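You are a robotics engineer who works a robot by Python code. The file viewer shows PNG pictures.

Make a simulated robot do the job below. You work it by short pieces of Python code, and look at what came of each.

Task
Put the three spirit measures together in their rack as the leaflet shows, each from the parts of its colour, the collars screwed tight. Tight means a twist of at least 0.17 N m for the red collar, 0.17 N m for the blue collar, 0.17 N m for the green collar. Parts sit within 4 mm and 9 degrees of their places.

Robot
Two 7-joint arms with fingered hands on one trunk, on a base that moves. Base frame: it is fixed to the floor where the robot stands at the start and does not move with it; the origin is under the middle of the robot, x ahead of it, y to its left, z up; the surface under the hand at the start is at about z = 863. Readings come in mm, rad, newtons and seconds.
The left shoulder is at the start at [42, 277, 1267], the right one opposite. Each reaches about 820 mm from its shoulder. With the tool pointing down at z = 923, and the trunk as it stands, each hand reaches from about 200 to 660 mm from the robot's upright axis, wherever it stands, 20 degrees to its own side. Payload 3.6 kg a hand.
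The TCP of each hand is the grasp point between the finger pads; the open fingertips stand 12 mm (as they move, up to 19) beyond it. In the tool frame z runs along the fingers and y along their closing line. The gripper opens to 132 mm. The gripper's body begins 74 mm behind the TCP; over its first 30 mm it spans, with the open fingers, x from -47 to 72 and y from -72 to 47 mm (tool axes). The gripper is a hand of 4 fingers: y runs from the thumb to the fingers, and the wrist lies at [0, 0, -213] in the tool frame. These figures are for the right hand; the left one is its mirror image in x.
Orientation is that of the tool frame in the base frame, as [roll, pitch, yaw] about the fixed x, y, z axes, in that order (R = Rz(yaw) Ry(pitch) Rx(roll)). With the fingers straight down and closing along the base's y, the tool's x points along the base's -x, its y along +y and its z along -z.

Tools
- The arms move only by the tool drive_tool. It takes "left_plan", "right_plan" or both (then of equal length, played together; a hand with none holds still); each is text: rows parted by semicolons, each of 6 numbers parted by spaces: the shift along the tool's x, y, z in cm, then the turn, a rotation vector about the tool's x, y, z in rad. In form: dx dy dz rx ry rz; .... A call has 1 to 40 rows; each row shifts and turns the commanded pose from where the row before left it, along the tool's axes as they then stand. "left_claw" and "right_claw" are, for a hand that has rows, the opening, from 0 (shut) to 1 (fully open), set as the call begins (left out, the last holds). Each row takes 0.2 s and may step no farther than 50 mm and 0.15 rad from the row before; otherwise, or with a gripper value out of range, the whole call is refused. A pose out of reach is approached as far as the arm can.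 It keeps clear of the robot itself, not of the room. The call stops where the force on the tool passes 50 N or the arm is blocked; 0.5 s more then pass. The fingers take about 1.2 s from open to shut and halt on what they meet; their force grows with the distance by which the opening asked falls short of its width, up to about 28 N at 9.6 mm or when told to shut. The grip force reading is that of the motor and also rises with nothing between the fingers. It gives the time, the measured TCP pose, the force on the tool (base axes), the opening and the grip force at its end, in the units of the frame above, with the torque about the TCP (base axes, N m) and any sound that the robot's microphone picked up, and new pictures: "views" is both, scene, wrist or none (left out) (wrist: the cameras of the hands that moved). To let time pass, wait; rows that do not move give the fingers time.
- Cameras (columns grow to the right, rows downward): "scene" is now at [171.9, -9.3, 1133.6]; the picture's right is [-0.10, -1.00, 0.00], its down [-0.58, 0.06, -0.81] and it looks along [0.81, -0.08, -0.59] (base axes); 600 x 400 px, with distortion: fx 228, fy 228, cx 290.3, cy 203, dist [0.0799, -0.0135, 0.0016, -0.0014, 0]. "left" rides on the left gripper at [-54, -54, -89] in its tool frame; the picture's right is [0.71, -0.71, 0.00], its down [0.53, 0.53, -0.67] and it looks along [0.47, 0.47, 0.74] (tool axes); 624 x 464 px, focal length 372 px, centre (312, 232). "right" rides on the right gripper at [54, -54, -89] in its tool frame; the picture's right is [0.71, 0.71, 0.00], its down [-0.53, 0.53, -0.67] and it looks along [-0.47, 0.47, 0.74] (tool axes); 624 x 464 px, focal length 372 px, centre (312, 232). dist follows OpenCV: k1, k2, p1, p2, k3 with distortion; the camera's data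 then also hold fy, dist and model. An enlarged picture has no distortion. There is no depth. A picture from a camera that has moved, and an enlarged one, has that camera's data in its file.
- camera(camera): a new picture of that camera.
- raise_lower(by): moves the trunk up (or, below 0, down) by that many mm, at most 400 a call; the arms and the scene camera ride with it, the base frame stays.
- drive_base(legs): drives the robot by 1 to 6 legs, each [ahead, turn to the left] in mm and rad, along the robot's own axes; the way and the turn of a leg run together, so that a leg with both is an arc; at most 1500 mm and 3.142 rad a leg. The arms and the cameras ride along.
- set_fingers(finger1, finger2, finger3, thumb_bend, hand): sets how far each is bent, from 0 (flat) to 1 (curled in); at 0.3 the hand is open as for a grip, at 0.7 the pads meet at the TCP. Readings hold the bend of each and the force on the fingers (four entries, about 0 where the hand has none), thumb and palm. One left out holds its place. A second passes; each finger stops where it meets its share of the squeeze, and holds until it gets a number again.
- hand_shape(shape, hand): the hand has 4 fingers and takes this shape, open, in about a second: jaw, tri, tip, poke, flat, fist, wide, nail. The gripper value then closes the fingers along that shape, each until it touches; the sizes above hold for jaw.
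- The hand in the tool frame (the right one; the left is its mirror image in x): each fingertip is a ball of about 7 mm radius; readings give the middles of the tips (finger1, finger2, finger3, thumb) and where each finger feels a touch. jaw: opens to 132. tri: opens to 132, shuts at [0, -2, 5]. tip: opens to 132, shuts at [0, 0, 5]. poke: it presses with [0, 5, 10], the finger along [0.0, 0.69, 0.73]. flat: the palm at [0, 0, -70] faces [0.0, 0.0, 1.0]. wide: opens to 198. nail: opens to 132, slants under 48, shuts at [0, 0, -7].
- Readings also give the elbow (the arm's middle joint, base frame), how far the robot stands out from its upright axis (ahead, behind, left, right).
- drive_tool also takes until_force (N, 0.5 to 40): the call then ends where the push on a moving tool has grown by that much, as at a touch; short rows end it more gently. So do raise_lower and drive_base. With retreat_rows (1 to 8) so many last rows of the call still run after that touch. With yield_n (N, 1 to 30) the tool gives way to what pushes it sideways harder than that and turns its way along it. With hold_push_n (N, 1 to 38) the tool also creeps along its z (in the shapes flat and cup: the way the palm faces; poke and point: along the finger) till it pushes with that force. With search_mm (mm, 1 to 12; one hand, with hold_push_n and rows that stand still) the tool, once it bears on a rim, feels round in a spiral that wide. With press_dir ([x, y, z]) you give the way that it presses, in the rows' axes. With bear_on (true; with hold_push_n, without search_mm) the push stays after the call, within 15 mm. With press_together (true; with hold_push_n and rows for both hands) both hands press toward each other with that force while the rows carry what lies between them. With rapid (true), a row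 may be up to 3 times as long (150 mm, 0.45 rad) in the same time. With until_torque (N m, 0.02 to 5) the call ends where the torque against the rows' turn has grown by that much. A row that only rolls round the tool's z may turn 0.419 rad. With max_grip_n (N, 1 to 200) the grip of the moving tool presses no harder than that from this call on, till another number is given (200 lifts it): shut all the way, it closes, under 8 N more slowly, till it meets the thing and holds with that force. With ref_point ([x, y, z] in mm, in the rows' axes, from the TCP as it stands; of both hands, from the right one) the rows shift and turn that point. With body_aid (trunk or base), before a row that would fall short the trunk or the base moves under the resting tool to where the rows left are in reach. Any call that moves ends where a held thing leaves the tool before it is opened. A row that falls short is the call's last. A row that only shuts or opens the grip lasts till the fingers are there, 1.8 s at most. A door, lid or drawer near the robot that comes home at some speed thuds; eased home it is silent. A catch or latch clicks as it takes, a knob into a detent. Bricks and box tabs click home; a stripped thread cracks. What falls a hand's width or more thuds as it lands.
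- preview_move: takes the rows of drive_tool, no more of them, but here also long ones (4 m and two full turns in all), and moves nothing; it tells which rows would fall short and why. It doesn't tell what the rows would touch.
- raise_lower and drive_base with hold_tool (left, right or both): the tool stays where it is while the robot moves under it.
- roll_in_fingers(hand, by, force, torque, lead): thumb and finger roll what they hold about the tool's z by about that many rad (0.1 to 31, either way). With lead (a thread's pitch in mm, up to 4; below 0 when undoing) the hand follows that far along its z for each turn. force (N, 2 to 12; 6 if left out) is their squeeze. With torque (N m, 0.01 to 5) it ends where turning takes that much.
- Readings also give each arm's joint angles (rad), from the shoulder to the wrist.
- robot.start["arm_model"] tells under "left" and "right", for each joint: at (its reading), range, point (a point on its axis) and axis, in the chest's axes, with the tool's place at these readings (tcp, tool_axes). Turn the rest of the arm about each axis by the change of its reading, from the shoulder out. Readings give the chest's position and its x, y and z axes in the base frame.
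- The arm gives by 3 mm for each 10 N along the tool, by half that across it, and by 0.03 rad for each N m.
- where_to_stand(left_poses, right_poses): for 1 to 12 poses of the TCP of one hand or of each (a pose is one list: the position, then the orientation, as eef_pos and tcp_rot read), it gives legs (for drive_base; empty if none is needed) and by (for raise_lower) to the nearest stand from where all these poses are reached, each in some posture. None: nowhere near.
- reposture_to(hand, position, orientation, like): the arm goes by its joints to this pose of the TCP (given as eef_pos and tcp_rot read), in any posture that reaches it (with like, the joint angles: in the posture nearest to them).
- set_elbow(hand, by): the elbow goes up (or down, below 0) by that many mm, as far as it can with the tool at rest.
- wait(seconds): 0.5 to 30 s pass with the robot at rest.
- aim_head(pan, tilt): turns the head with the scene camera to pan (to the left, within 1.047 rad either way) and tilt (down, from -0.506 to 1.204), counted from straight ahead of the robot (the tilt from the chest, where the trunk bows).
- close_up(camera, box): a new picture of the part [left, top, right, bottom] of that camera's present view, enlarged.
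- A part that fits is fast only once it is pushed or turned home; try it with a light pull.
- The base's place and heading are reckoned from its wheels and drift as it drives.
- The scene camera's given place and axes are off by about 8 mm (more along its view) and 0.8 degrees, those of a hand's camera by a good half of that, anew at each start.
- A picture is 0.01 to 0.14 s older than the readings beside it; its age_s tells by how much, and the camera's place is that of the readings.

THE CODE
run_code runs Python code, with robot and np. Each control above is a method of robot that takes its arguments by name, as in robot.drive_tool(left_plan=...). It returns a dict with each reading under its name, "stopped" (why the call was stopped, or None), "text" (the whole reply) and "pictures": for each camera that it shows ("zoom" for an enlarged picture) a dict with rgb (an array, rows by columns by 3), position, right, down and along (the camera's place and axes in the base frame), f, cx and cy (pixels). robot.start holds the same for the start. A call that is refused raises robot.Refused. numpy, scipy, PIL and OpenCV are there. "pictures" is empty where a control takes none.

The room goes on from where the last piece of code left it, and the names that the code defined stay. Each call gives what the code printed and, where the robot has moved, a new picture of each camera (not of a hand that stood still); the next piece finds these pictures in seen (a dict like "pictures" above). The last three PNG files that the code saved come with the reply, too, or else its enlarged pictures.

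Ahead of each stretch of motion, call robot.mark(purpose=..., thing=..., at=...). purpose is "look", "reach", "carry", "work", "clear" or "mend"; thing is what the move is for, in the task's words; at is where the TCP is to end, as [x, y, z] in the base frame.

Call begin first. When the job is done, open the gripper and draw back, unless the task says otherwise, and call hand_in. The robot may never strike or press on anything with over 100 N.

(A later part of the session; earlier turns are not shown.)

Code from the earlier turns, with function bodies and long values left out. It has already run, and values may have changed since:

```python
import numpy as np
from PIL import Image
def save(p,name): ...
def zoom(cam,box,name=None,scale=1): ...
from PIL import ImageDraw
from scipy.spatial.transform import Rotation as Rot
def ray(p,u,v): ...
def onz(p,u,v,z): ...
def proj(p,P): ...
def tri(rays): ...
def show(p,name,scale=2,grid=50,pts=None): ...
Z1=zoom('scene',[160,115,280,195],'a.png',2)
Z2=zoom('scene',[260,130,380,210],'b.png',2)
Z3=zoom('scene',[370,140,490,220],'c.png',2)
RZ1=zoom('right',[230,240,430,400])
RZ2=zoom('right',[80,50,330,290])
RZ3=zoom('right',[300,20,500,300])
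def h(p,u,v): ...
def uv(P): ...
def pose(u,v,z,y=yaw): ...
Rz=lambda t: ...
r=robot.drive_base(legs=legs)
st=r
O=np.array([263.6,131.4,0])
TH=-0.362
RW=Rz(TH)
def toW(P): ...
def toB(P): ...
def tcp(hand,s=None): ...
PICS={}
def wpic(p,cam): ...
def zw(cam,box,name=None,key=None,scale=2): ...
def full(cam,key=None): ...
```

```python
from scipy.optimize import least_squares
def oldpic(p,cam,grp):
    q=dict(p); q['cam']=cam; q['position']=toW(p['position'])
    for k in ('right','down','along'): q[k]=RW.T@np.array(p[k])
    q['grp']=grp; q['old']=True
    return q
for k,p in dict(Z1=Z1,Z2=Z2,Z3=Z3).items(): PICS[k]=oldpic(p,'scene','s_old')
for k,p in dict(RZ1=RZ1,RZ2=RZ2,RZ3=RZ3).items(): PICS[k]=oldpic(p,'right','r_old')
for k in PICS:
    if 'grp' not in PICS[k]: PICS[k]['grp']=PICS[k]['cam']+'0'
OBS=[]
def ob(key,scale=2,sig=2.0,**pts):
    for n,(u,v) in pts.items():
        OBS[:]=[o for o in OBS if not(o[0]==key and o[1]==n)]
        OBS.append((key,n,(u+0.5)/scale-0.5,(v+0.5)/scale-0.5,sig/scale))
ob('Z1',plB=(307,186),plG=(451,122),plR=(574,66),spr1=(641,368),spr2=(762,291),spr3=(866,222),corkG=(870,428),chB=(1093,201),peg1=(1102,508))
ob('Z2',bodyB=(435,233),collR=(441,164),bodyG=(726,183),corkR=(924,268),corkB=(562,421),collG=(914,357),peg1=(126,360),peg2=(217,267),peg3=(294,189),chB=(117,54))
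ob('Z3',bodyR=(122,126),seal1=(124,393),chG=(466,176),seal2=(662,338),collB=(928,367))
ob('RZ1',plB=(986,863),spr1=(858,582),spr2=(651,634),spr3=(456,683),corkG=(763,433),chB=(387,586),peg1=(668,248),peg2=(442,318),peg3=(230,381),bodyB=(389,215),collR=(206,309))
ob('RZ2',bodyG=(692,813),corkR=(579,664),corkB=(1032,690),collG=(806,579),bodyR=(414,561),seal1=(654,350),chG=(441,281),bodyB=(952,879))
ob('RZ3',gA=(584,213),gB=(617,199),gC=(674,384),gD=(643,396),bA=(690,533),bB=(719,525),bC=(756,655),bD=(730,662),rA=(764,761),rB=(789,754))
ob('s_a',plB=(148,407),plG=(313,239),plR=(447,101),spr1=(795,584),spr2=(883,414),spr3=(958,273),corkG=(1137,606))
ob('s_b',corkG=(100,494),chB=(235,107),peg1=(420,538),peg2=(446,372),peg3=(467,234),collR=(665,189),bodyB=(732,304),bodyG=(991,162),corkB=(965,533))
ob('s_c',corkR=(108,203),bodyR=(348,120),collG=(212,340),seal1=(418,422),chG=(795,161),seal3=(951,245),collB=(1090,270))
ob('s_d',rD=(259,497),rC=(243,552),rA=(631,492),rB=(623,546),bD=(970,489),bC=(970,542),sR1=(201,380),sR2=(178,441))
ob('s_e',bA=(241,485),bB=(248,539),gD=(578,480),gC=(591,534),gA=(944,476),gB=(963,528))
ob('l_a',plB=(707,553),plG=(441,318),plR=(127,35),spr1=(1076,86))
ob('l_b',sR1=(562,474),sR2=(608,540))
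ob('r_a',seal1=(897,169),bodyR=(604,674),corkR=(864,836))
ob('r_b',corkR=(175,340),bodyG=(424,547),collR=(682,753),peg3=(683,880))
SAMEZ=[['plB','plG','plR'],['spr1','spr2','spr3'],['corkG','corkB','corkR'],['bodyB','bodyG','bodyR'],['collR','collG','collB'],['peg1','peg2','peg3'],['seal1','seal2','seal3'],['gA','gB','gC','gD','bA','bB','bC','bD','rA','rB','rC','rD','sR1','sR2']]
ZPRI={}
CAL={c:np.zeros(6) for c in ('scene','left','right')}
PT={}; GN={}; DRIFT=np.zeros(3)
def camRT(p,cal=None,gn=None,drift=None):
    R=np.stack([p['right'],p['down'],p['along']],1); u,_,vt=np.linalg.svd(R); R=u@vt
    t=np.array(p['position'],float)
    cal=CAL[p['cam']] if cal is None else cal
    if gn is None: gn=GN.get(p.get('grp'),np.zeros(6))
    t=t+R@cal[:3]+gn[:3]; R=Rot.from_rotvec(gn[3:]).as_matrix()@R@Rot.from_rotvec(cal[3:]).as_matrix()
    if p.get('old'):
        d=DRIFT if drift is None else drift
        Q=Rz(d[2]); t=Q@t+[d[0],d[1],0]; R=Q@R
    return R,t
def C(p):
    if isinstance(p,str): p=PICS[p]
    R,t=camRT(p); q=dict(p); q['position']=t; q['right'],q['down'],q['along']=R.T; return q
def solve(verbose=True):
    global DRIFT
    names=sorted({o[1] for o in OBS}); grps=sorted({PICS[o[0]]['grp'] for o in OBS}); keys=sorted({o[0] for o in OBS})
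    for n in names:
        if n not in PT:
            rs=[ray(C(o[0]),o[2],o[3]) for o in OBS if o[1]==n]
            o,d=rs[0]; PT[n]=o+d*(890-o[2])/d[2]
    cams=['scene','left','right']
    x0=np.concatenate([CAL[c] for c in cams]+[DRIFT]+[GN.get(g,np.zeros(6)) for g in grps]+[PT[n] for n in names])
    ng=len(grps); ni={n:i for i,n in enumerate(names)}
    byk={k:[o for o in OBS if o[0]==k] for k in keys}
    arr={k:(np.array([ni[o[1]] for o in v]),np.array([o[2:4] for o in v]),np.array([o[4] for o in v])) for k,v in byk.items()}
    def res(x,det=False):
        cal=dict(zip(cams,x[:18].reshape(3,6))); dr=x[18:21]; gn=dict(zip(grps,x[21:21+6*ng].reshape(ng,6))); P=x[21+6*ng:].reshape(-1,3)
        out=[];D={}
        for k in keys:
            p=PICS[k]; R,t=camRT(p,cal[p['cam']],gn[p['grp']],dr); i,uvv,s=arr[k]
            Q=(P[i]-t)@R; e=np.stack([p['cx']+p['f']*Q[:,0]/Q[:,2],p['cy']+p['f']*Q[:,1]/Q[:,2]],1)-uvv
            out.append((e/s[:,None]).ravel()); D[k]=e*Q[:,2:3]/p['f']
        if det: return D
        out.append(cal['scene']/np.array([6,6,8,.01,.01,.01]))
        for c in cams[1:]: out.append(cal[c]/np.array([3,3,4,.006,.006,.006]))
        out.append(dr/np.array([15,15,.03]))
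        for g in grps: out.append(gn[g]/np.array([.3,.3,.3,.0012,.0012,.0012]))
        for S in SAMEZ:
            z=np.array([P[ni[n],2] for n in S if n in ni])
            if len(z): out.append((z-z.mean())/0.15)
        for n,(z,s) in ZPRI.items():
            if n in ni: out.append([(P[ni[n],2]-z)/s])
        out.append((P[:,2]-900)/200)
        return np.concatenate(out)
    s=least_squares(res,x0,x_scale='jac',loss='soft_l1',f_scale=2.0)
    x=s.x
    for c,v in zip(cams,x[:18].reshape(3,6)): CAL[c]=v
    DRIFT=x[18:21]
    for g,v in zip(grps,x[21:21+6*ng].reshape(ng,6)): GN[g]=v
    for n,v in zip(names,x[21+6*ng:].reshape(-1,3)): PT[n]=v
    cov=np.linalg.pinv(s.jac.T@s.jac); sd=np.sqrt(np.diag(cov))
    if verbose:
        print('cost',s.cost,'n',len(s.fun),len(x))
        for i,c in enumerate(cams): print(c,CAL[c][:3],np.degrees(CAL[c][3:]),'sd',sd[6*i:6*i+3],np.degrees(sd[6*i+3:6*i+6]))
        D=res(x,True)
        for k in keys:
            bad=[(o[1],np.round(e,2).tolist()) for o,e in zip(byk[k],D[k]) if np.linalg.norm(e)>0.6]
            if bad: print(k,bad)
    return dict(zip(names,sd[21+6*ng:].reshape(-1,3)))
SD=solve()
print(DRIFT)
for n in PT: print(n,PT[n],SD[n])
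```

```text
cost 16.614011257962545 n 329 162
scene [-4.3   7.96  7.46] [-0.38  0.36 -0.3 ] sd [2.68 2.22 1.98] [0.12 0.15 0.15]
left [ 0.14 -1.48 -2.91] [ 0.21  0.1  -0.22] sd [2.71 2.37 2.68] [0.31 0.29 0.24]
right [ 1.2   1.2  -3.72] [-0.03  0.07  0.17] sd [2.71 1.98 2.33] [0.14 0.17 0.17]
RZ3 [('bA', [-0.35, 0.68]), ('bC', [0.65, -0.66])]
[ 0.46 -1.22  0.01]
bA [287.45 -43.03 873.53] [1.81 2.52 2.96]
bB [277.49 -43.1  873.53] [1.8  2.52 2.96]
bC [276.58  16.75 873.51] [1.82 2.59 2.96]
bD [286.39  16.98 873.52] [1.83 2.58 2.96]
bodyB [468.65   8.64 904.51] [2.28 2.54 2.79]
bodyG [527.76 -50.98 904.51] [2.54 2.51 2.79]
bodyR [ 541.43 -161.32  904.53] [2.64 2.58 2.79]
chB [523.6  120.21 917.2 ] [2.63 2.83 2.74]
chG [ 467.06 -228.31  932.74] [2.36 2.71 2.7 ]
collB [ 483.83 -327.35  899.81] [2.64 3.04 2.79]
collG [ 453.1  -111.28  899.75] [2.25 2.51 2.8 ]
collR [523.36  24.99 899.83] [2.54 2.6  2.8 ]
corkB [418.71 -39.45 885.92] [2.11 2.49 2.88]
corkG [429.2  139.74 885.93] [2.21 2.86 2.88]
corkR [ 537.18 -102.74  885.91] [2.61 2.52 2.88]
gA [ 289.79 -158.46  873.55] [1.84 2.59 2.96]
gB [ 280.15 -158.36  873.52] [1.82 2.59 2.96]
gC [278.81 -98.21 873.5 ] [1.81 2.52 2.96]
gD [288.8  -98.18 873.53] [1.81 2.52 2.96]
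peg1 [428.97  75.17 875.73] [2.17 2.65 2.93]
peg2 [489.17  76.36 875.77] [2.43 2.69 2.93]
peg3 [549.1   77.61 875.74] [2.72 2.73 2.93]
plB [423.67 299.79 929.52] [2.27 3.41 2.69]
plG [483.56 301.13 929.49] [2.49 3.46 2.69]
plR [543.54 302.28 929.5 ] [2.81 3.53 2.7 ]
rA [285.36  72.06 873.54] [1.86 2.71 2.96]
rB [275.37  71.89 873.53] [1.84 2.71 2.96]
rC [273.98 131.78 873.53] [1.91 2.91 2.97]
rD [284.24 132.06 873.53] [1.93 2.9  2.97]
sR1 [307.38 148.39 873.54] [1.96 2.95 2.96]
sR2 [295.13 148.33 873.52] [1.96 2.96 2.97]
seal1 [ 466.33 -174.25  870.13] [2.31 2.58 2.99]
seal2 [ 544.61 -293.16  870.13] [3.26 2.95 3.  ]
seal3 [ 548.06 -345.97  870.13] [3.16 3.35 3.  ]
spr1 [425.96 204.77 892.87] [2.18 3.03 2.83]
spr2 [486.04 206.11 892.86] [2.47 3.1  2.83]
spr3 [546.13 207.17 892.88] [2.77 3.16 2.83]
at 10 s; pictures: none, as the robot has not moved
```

```python
def px(key,u,v,scale=2): return ray(C(key),(u+0.5)/scale-0.5,(v+0.5)/scale-0.5)
def pz(key,u,v,z,scale=2):
    o,d=px(key,u,v,scale); return o+d*(z-o[2])/d[2]
def axisz(key,u,v,P,scale=2):
    o,d=px(key,u,v,scale); t=((P[:2]-o[:2])@d[:2])/(d[:2]@d[:2]); Q=o+t*d
    return Q[2],np.linalg.norm(Q[:2]-P[:2])
def overlay(key,name,circles=(),lines=(),scale=2,crop=None,col=(255,255,0)):
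    p=C(key); im=Image.fromarray(np.asarray(p['rgb']).astype('uint8'))
    im=im.resize((int(im.width*scale),int(im.height*scale)),Image.LANCZOS); d=ImageDraw.Draw(im)
    a=np.linspace(0,2*np.pi,41)
    for c in circles:
        x,y,z,rr=c[:4]
        q=(proj(p,np.stack([x+rr*np.cos(a),y+rr*np.sin(a),z+0*a],1))+0.5)*scale-0.5
        for w in q: d.ellipse([w[0]-.8,w[1]-.8,w[0]+.8,w[1]+.8],fill=c[4] if len(c)>4 else col)
    for L in lines:
        q=(proj(p,np.array(L,float))+0.5)*scale-0.5; d.line([tuple(w) for w in q],fill=(255,0,255))
    if crop: im=im.crop(crop)
    if name: im.save(name)
    return im
def cyl(P,prof): return [(P[0],P[1],z,rr) for z,rr in prof]
print('flange',axisz('s_a',371,648,PT['plB']),'boss',axisz('s_a',342,612,PT['plB']))
T=864.5
pl=[(874.5,13),(878,13),(878,9),(888,9),(888,3),(928,3)]
cs=cyl(PT['plB'],pl)+cyl(PT['plG'],pl)+cyl(PT['plR'],pl)+cyl(PT['spr1'],[(T,7),(893,7)])+cyl(PT['corkG'],[(T,14.5),(T+4,14.5),(886,10.5),(886,8)])
overlay('s_a','a.png',cs)
cs=cyl(PT['bodyB'],[(T,12),(904.5,12),(904.5,3.5)])+cyl(PT['chB'],[(T,16),(T+10,16),(917.2,25),(909,25)])+cyl(PT['collR'],[(T,28),(T+13,28),(T+13,7.5),(899.8,7.5)])+cyl(PT['peg1'],[(T,5)])+cyl(PT['corkB'],[(T,14.5),(T+4,14.5),(886,10.5),(886,8)])
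overlay('s_b','b.png',cs)
for k,u,v in [('s_d',201,380),('s_d',178,441),('s_d',742,371),('s_d',740,431),('s_d',878,370),('s_d',876,429),('s_e',324,364),('s_e',332,424),('s_e',456,362),('s_e',464,421),('s_e',984,357),('s_e',1014,416)]: print(pz(k,u,v,873.53))
for u,v in [(595,574),(864,280)]: print('bar',pz('l_a',u,v,874))
for u,v in [(590,590),(873,266)]: print('bar',pz('l_a',u,v,874))
```

```text
flange (np.float64(878.3370715703583), np.float64(0.36058648012685374)) boss (np.float64(886.6932239483299), np.float64(0.8743124403422711))
[307.56 148.24 873.53]
[295.08 148.38 873.53]
[310.01  56.75 873.53]
[297.59  55.73 873.53]
[310.36  33.52 873.53]
[298.12  33.08 873.53]
[312.21 -59.44 873.53]
[299.76 -59.27 873.53]
[312.77 -82.16 873.53]
[300.49 -81.46 873.53]
[ 314.4  -173.6   873.53]
[ 302.03 -174.39  873.53]
bar [423.65 339.66 874.  ]
bar [425.33 256.97 874.  ]
bar [422.08 343.18 874.  ]
bar [425.92 253.94 874.  ]
at 10 s; pictures: a.png, b.png
```

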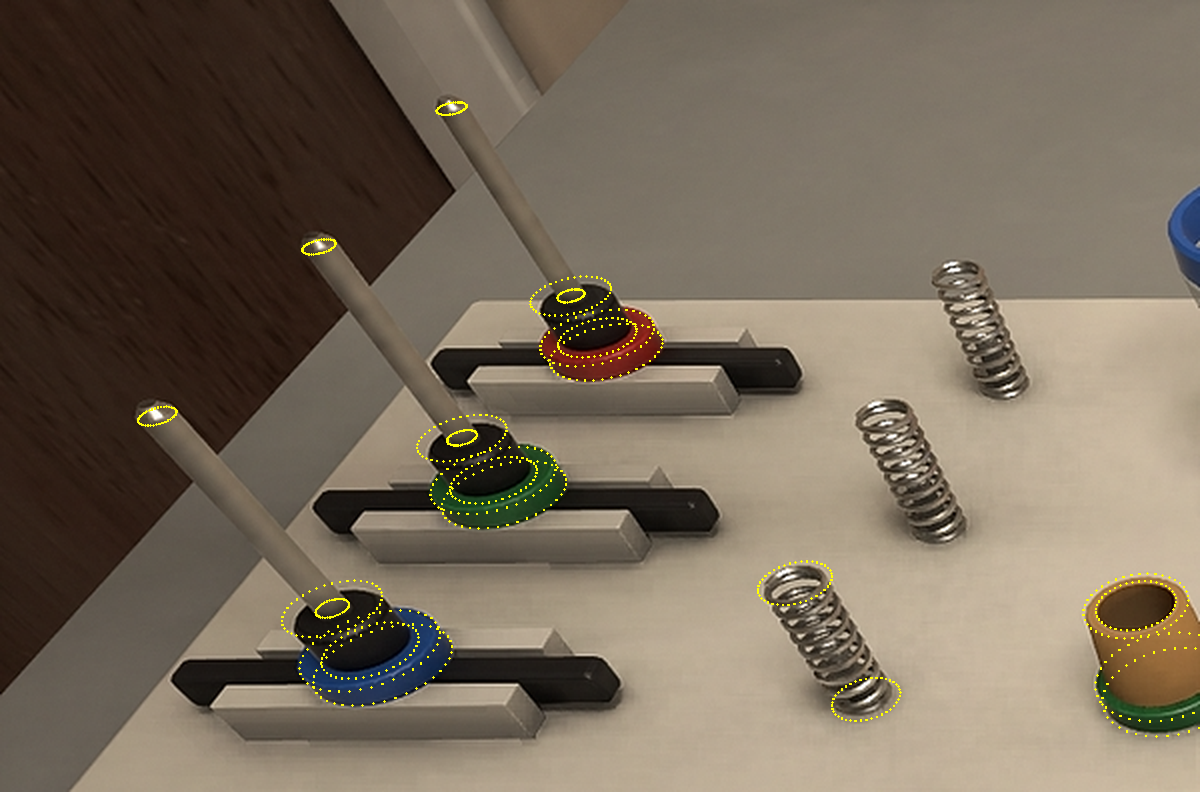

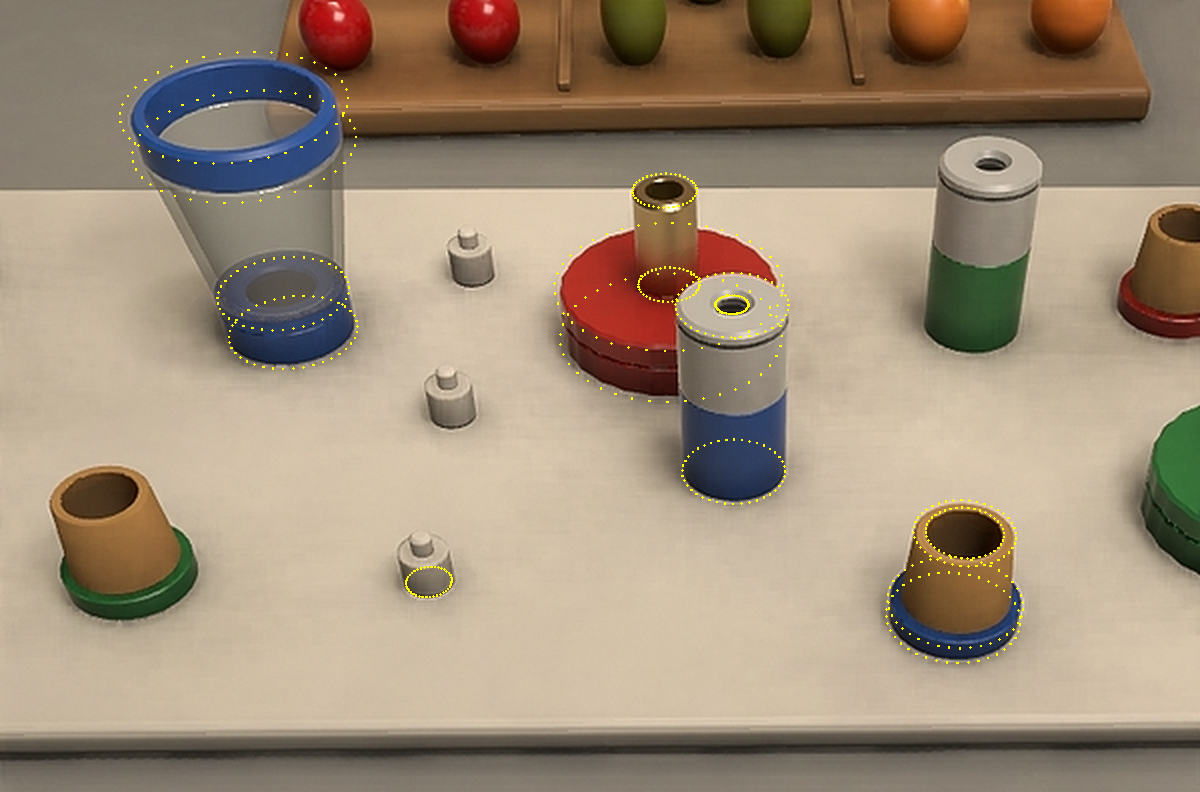

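```python
D0=np.diag([-1.,1,-1])
def Rpsi(psi): return Rz(np.radians(psi))@D0
def psi_of(R): M_=R@D0; return np.degrees(np.arctan2(M_[1,0],M_[0,0]))
CMD={h_:tcp(h_) for h_ in ('left','right')}
for h_ in CMD: CMD[h_]=(CMD[h_][0],Rpsi(psi_of(CMD[h_][1])) if False else CMD[h_][1])
NG=[0]
def curve(pts,rad=35):
    pts=[np.asarray(p,float) for p in pts]; out=[pts[0]]
    for i in range(1,len(pts)-1):
        a,b,c=pts[i-1],pts[i],pts[i+1]; la,lc=np.linalg.norm(a-b),np.linalg.norm(c-b)
        if la<1e-6 or lc<1e-6: continue
        p0=b+(a-b)/la*min(rad,la*0.5); p2=b+(c-b)/lc*min(rad,lc*0.5)
        for t in np.linspace(0,1,12): out.append((1-t)**2*p0+2*t*(1-t)*b+t*t*p2)
    out.append(pts[-1]); out=np.array(out)
    s=np.r_[0,np.cumsum(np.linalg.norm(np.diff(out,axis=0),axis=1))]
    return out,s
def ease(n):
    w=np.minimum(np.minimum(np.arange(1,n+1),np.arange(n,0,-1))/3.0,1.0); return np.cumsum(w)/w.sum()
def plan(hand,vias,psi=None,step=36,rad=35,n=None,rot=(0,1),R1=None,lin=False):
    P0,R0=CMD[hand]
    if R1 is None: R1=R0 if psi is None else Rpsi(psi)
    pts,s=curve([P0]+list(vias),rad); rv=Rot.from_matrix(R1@R0.T).as_rotvec()
    def mk(n):
        e=np.arange(1,n+1)/n if lin else ease(n)
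        Ps=np.stack([np.interp(e*s[-1],s,pts[:,k]) for k in range(3)],1)
        g=np.clip((e-rot[0])/(rot[1]-rot[0]),0,1)
        return Ps,g,max(np.max(np.diff(np.r_[0,e]))*s[-1]/step,np.max(np.diff(np.r_[0,g]))*np.linalg.norm(rv)/0.14)
    if n is None:
        n=1
        while mk(n)[2]>1: n+=1
    Ps,g,_=mk(n)
    return [(P,Rot.from_rotvec(rv*gi).as_matrix()@R0) for P,gi in zip(Ps,g)]
def rows(hand,poses):
    P0,R0=CMD[hand]; out=[]
    for P,R in poses:
        out.append(' '.join('%.5f'%x for x in np.r_[R0.T@(P-P0)/10,Rot.from_matrix(R0.T@R).as_rotvec()])); P0,R0=P,R
    return '; '.join(out)
def rep(hand,r=None):
    r=r or st; P,R=tcp(hand,r); tilt=np.degrees(R[:2,2])
    print(hand,'t=%.1f'%r['time_s'],'tcp',P,'psi %.1f'%psi_of(R),'tilt',tilt,'err',P-CMD[hand][0],'F',RW.T@np.array(r[hand+'_ft_force']),'Tq',r[hand+'_wrist_torque'],'w',r[hand+'_width'],'g',r[hand+'_gripper_force'],'ff',r[hand+'_finger forces'],'q7',r[hand+'_joint angles'][6])
    if r['stopped']: print('STOPPED:',r['stopped'])
KNOWN=('time_s','left_','right_','trunk travel','robot x','stands out','chest ','head pan')
def extra(r):
    for l in r['text'].split('\n'):
        if l.strip() and not l.startswith(KNOWN): print('  >',l)
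def upd(r):
    global st
    st=r; NG[0]+=1; extra(r)
def run(left=None,right=None,lc=None,rc=None,resync=False,**kw):
    a=dict(kw); pl={'left':left,'right':right}; n=max(len(v) for v in pl.values() if v)
    for h_,c in (('left',lc),('right',rc)):
        if pl[h_]:
            pl[h_]=list(pl[h_])+[pl[h_][-1]]*(n-len(pl[h_])); a[h_+'_plan']=rows(h_,pl[h_])
            if c is not None: a[h_+'_claw']=float(np.clip(c/132,0,1))
    r=robot.drive_tool(**a); upd(r)
    for h_ in pl:
        if pl[h_]:
            CMD[h_]=pl[h_][-1]; rep(h_)
            if r['stopped'] or resync: CMD[h_]=tcp(h_)
    return r
def still(hand,n=1): return [CMD[hand]]*n
def mark(p,t,P): robot.mark(purpose=p,thing=t,at=toB(P))
def zw(cam,box,name=None,key=None,scale=2):
    p=wpic(zoom(cam,[int(round(b)) for b in box],name,scale),cam); p['grp']=cam+str(NG[0])
    if key: PICS[key]=p
    return p
def zat(cam,P,mm,name=None,key=None,scale=2):
    "enlarge about the point P, mm = half width there"
    p=wpic(robot.camera(camera=cam)['pictures'][cam],cam); q=C(p); c=proj(q,P); z=(np.asarray(P)-q['position'])@q['along']
    H,W=p['rgb'].shape[:2]; w=max(mm*p['f']/z,W/12); hh=w*H/W
    w=min(w,W/2); hh=min(hh,H/2); cx=np.clip(c[0],w,W-w); cy=np.clip(c[1],hh,H-hh)
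    return zw(cam,[cx-w,cy-hh,cx+w,cy+hh],name,key,scale)
tg=np.r_[PT['plR'][:2],962]
pl_=plan('left',[tg+[0,0,50],tg],psi=-45,rot=(0,0.9))
print(len(pl_),robot.preview_move(left_plan=rows('left',pl_)+'; 0 0 7.5 0 0 0')['text'])
mark('reach','red plunger',tg)
r=run(left=pl_,lc=44)
print(r['left_fingertips'],r['left_joint angles'],r['chest position'])
zat('left',PT['plR']-[0,0,35],60,'a.png','l1')
zat('scene',tg,90,'b.png','s1');
```

```text
10 every row is in reach
left fingertips at the last pose, as now bent (base frame): [[906.0, 155.0, 883.0], [943.0, 251.0, 882.0], [846.0, 288.0, 882.0], [810.0, 191.0, 883.0]]
  > left joints allow a turn about the tool's z of: [1.222, -4.712]
left t=13.0 tcp [540.49 301.13 961.8 ] psi -45.0 tilt [-0.02 -0.02] err [-3.05 -1.15 -0.2 ] F [0.12 0.26 0.1 ] Tq [-0.02, 0.01, 0.02] w 44.7 g 0.1 ff [0.0, 0.1, 0.0, 0.0, 0.0, 0.0] q7 -1.695
[[-29.3, -0.2, 4.7], [-0.9, 28.8, 5.5], [29.1, -0.3, 4.7], [0.0, -28.5, 4.8]] [1.178, 0.902, -1.189, 1.339, -1.684, 1.449, -1.695] [266.7, 129.5, 1247.7]
at 13 s; pictures: scene, left, a.png, b.png
```

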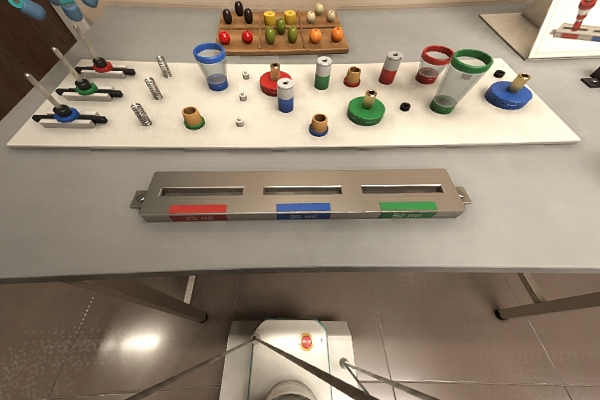

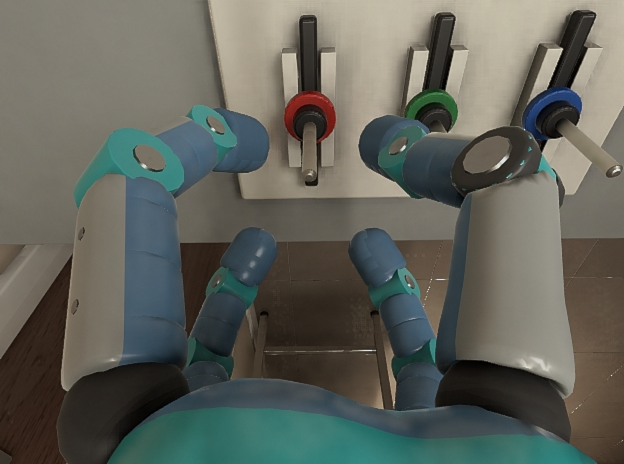

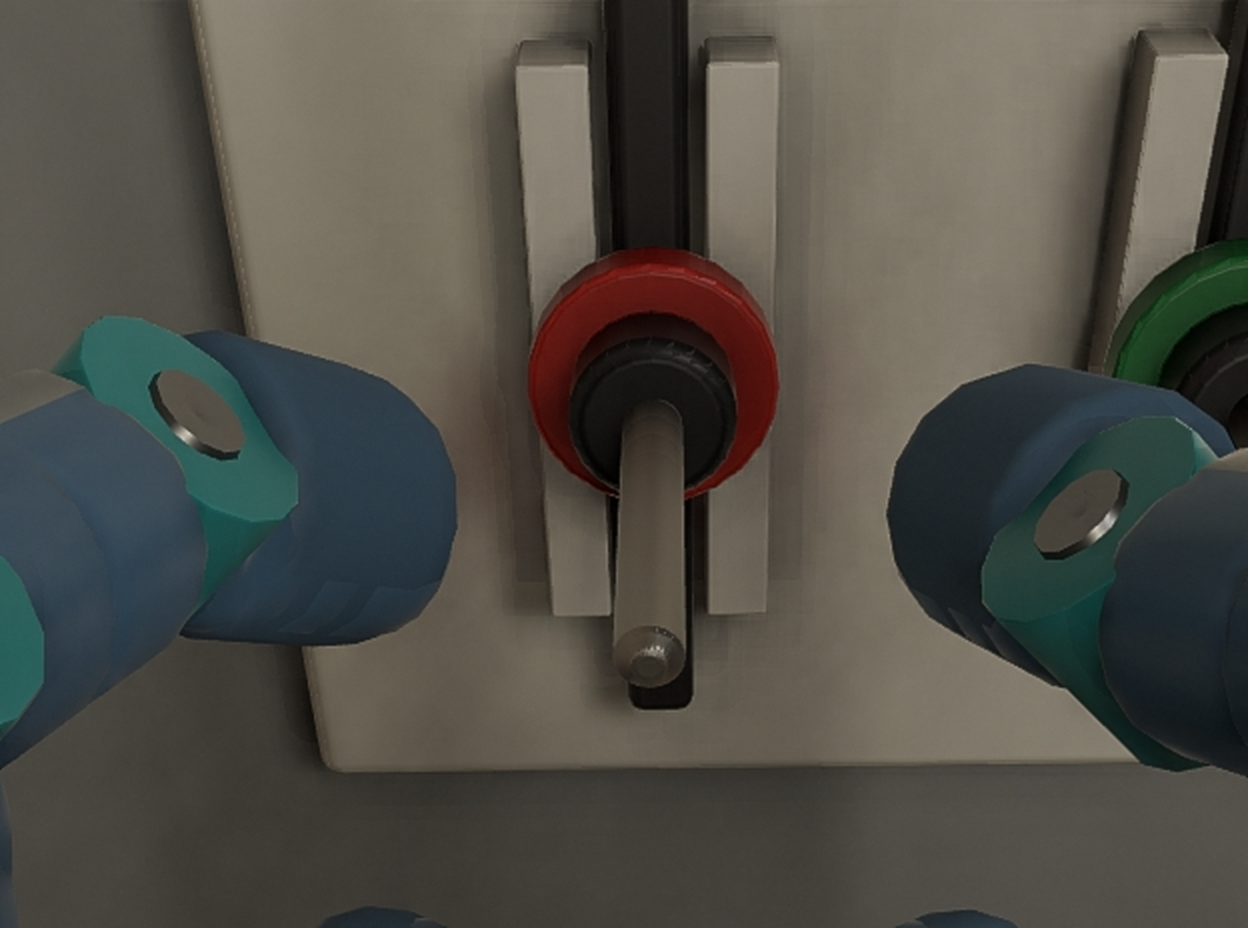

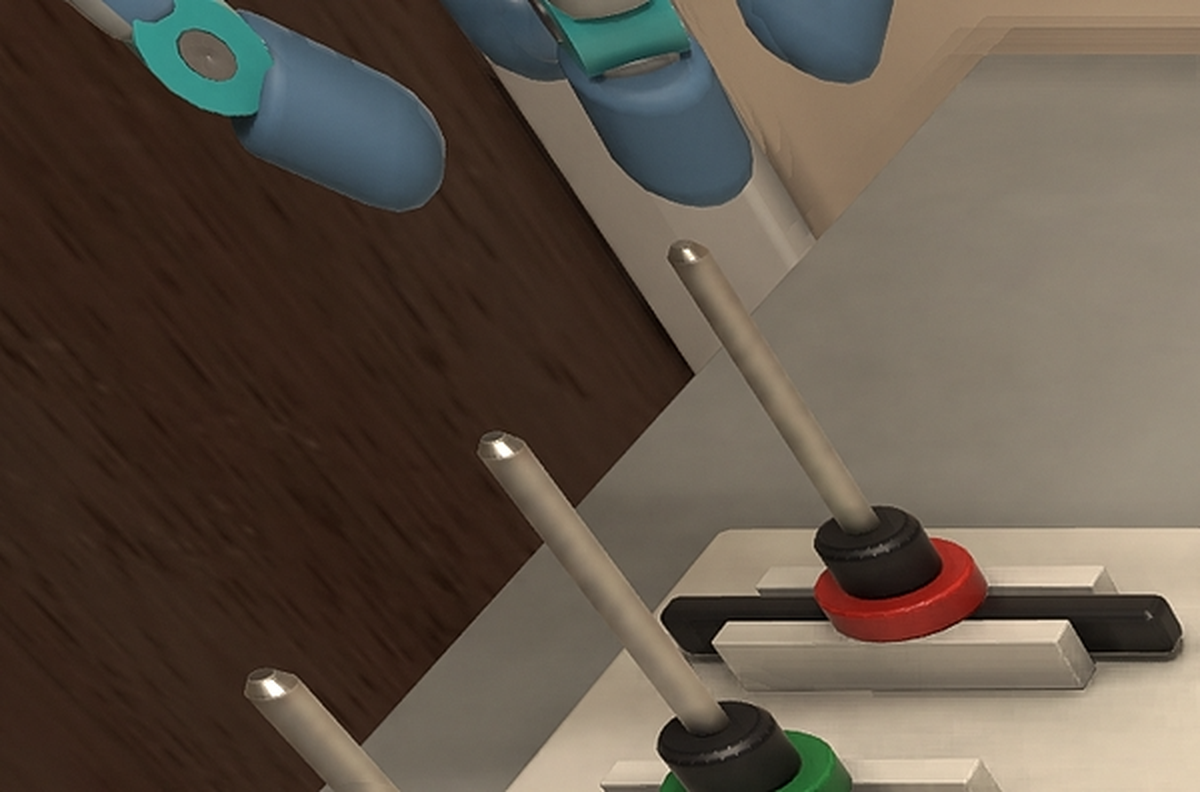

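```python
ob('l1',plR=(648,664),raRa=(779,62),raRb=(707,63),raRc=(766,611),raRd=(708,613),raRe=(517,66),raRf=(588,65),raRg=(553,615),raRh=(610,615))
ob('s1',plR=(685,247),plG=(496,439),plB=(263,676),raRa=(1076,643),raRb=(1062,620),raRc=(712,645),raRd=(728,622),raRe=(1103,566))
SAMEZ.append(['raRa','raRb','raRc','raRd','raRe','raRf','raRg','raRh'])
zw('left',[500,60,624,200],'a.png','l1b')
zw('left',[200,90,430,310],'b.png','l1c')
SD=solve()
for n in ['plR','plG','plB','raRa','raRb','raRc','raRd','raRe','raRg','rA']: print(n,PT[n],SD[n])
print(GN)
```

```text
cost 38.75656497118532 n 391 198
scene [-5.7   8.93  7.23] [-0.34  0.34 -0.36] sd [2.   1.91 1.8 ] [0.11 0.14 0.14]
left [-1.35 -0.25 -1.49] [ 0.2   0.24 -0.19] sd [1.76 1.75 1.89] [0.21 0.23 0.21]
right [ 2.86  1.75 -3.16] [-0.03  0.1   0.14] sd [2.42 1.73 2.05] [0.13 0.16 0.17]
RZ3 [('bA', [-0.34, 0.67]), ('bC', [0.66, -0.7])]
s1 [('raRa', [-3.34, -0.16]), ('raRb', [1.07, 0.12])]
plR [542.34 303.89 929.41] [1.57 1.67 2.2 ]
plG [482.49 302.79 929.42] [1.55 1.6  2.2 ]
plB [422.56 301.57 929.46] [1.52 1.61 2.2 ]
raRa [530.37 273.53 873.65] [1.41 1.52 2.31]
raRb [537.   274.   873.77] [1.43 1.53 2.31]
raRc [528.72 333.03 873.69] [1.5  1.75 2.31]
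raRd [535.48 333.3  873.74] [1.52 1.76 2.31]
raRe [554.83 274.26 873.74] [1.49 1.55 2.31]
raRg [553.36 333.7  873.72] [1.58 1.79 2.31]
rA [284.37  73.56 873.53] [1.33 1.71 2.44]
{'left0': array([-0.02, -0.04, -0.02, -0.  ,  0.  ,  0.  ]), 'r_old': array([ 0.02,  0.02,  0.07,  0.  , -0.  , -0.  ]), 'right0': array([-0.05,  0.01, -0.04, -0.  ,  0.  ,  0.  ]), 's_old': array([-0.02, -0.02,  0.03,  0.  ,  0.  ,  0.  ]), 'scene0': array([ 0.01,  0.05,  0.04, -0.  , -0.  , -0.  ]), 'left1': array([ 0.06,  0.01,  0.02,  0.  , -0.  ,  0.  ]), 'scene1': array([-0.  , -0.02, -0.09, -0.  ,  0.  ,  0.  ])}
at 13 s; pictures: a.png, b.png
```

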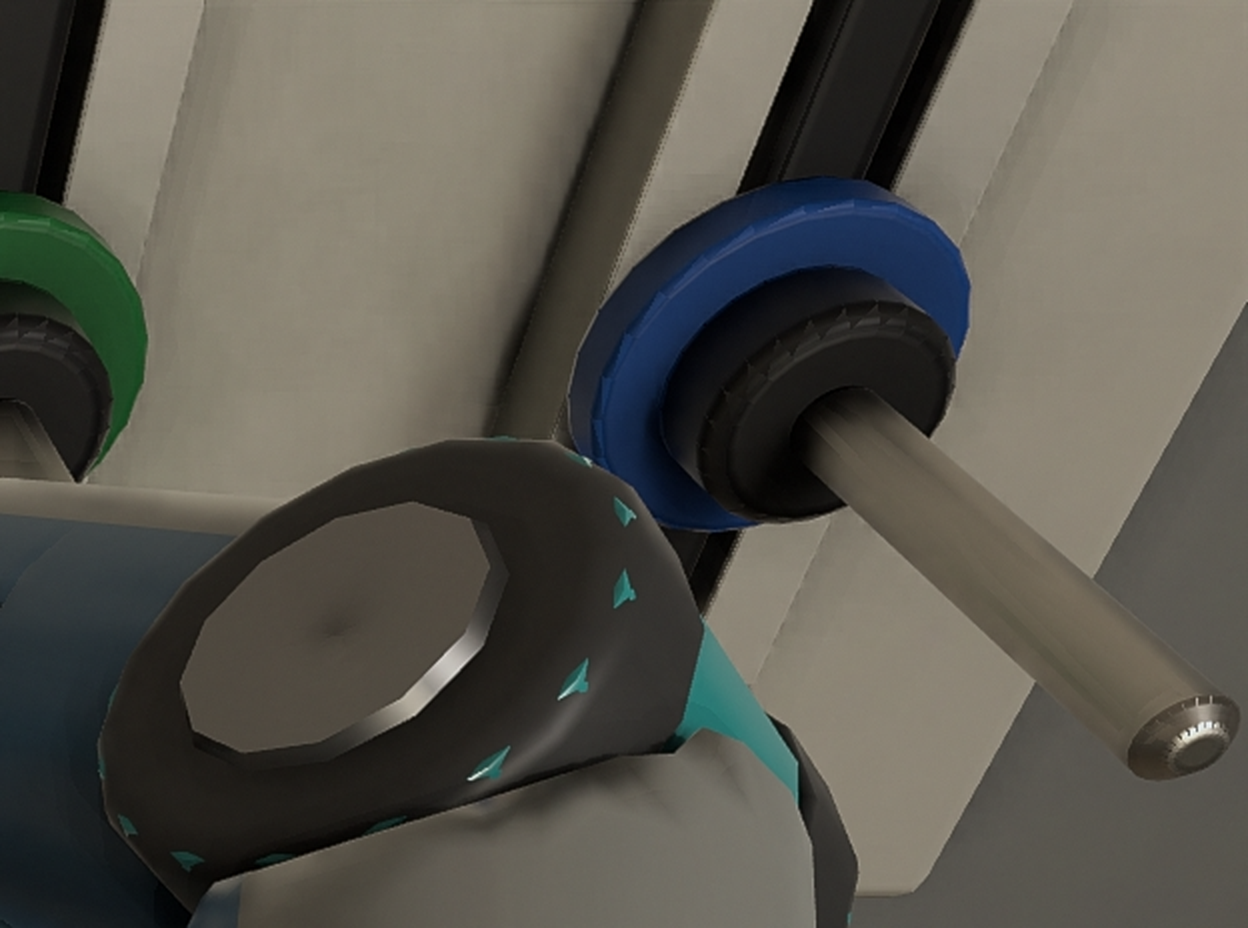

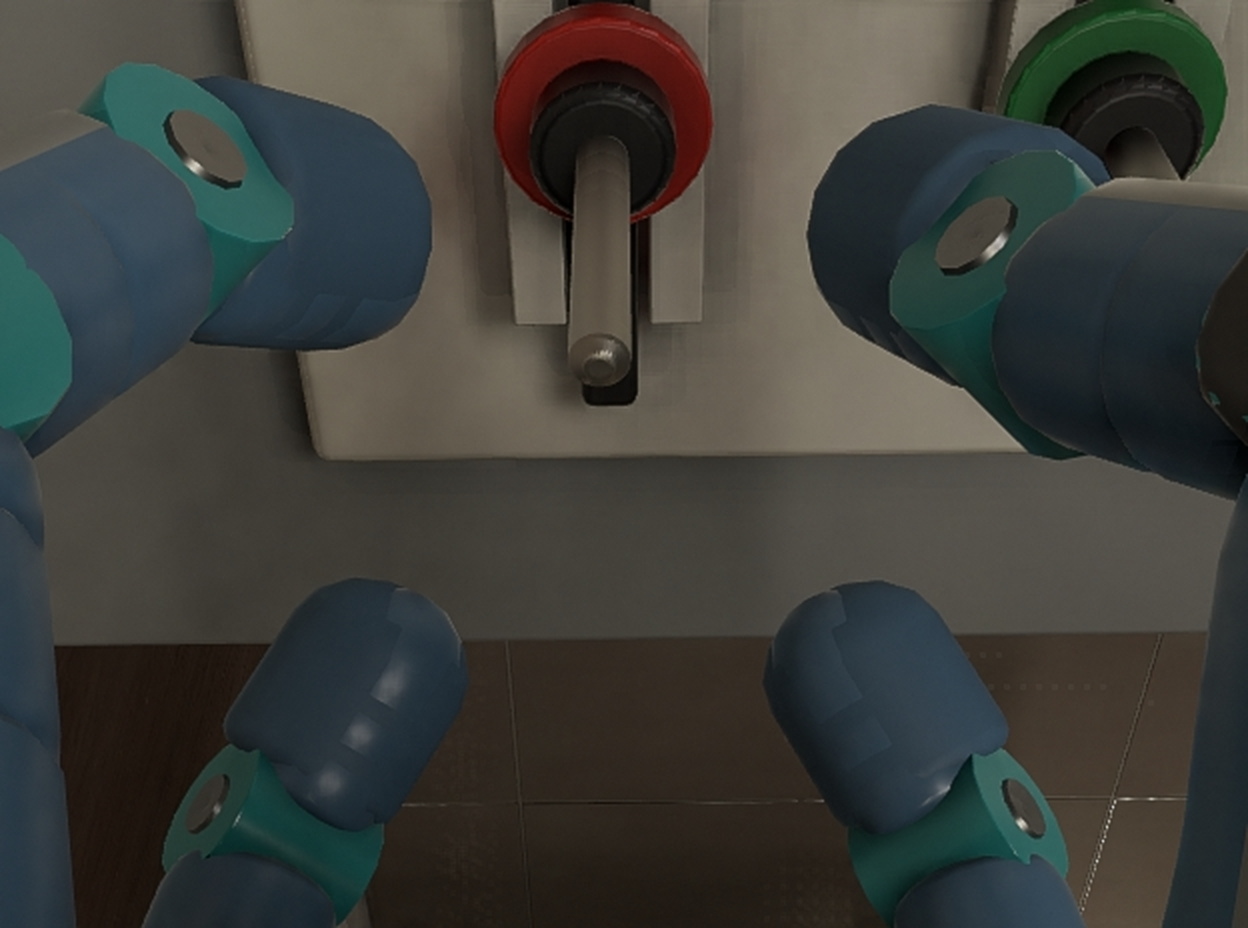

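```python
OBS[:]=[o for o in OBS if not(o[0]=='s1' and o[1] in('raRa','raRb'))]
ob('l1b',plB=(1199,750))
SD=solve()
for n in ['plR','plG','plB','raRa','rA']: print(n,PT[n],SD[n])
def tips(hand,s=None):
    s=s or st; P,R=tcp(hand,s); return P+np.array(s[hand+'_fingertips'])@R.T
def balls(key,T_,rad=7):
    p=C(key); a=np.linspace(0,2*np.pi,41); L=[]
    for c in T_:
        d=c-p['position']; d/=np.linalg.norm(d); e1=np.cross(d,[0,0,1]); e1/=np.linalg.norm(e1); e2=np.cross(d,e1)
        L.append(c+rad*(np.outer(np.cos(a),e1)+np.outer(np.sin(a),e2)))
    return L
overlay('s1','a.png',lines=balls('s1',tips('left')),crop=(100,0,1000,400))
overlay('l1c','b.png',lines=balls('l1c',tips('left')));
```

```text
cost 18.964194792174013 n 389 198
scene [-5.94  8.58  7.25] [-0.34  0.34 -0.35] sd [1.92 1.88 1.77] [0.11 0.14 0.14]
left [-0.82 -0.17 -1.06] [ 0.22  0.21 -0.18] sd [1.43 1.74 1.77] [0.2  0.21 0.2 ]
right [ 3.46  1.99 -2.95] [-0.03  0.11  0.14] sd [2.31 1.71 2.02] [0.13 0.16 0.17]
RZ3 [('bA', [-0.34, 0.67]), ('bC', [0.65, -0.7])]
plR [541.88 303.53 930.02] [1.35 1.67 2.09]
plG [482.11 302.38 930.04] [1.4  1.59 2.08]
plB [422.25 301.09 930.1 ] [1.42 1.58 2.08]
raRa [529.95 273.69 874.41] [1.29 1.51 2.21]
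rA [284.46  73.67 874.14] [1.32 1.65 2.35]
at 13 s; pictures: a.png, b.png
```

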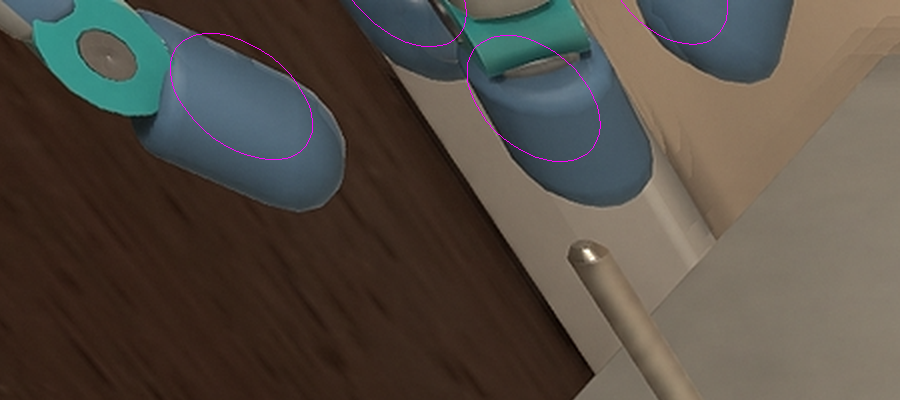

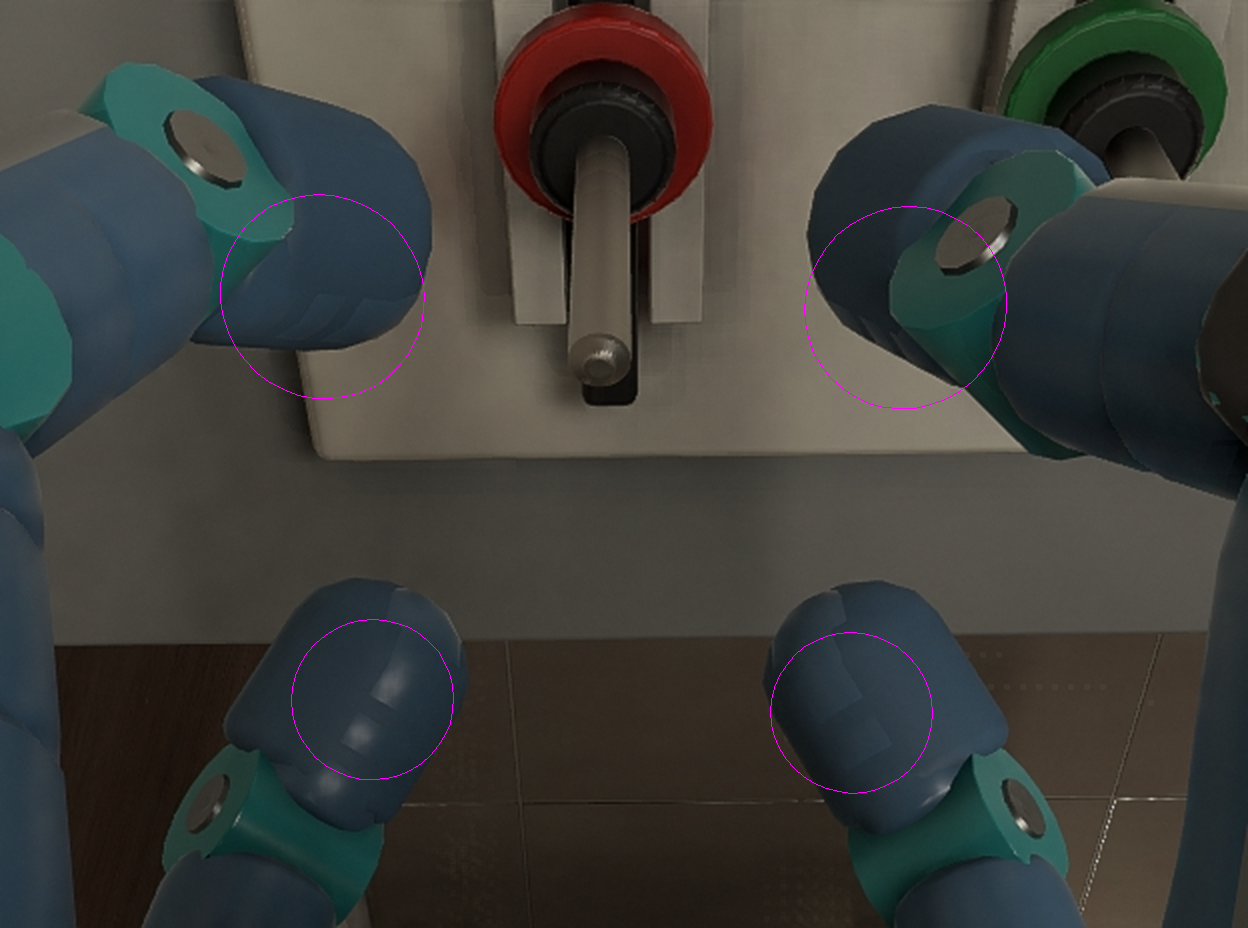

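```python
def sync(hand,rot=False):
    P,R=tcp(hand); CMD[hand]=(P,R if rot else CMD[hand][1])
sync('left')
tg=np.r_[PT['plR'][:2],910]
mark('reach','red plunger',tg)
r=run(left=plan('left',[tg+[0,0,30],tg],step=22,rad=10),lc=24)
print(r['left_fingertips'])
zat('left',tg-[0,0,8],45,'a.png','l2')
zat('scene',tg,55,'b.png','s2');
```

```text
> left joints allow a turn about the tool's z of: [1.222, -4.712]
left t=14.2 tcp [541.64 305.41 909.4 ] psi -44.8 tilt [-0.15 -0.06] err [-0.24  1.89 -0.6 ] F [0.9  0.45 0.4 ] Tq [-0.02, -0.02, -0.01] w 24.2 g 0.1 ff [0.0, 0.0, 0.0, 0.0, 0.1, 0.0] q7 -1.728
[[-17.5, -0.8, 4.3], [0.2, 17.2, 4.0], [17.2, -0.4, 3.8], [0.9, -17.6, 4.8]]
at 14 s; pictures: scene, left, a.png, b.png
```

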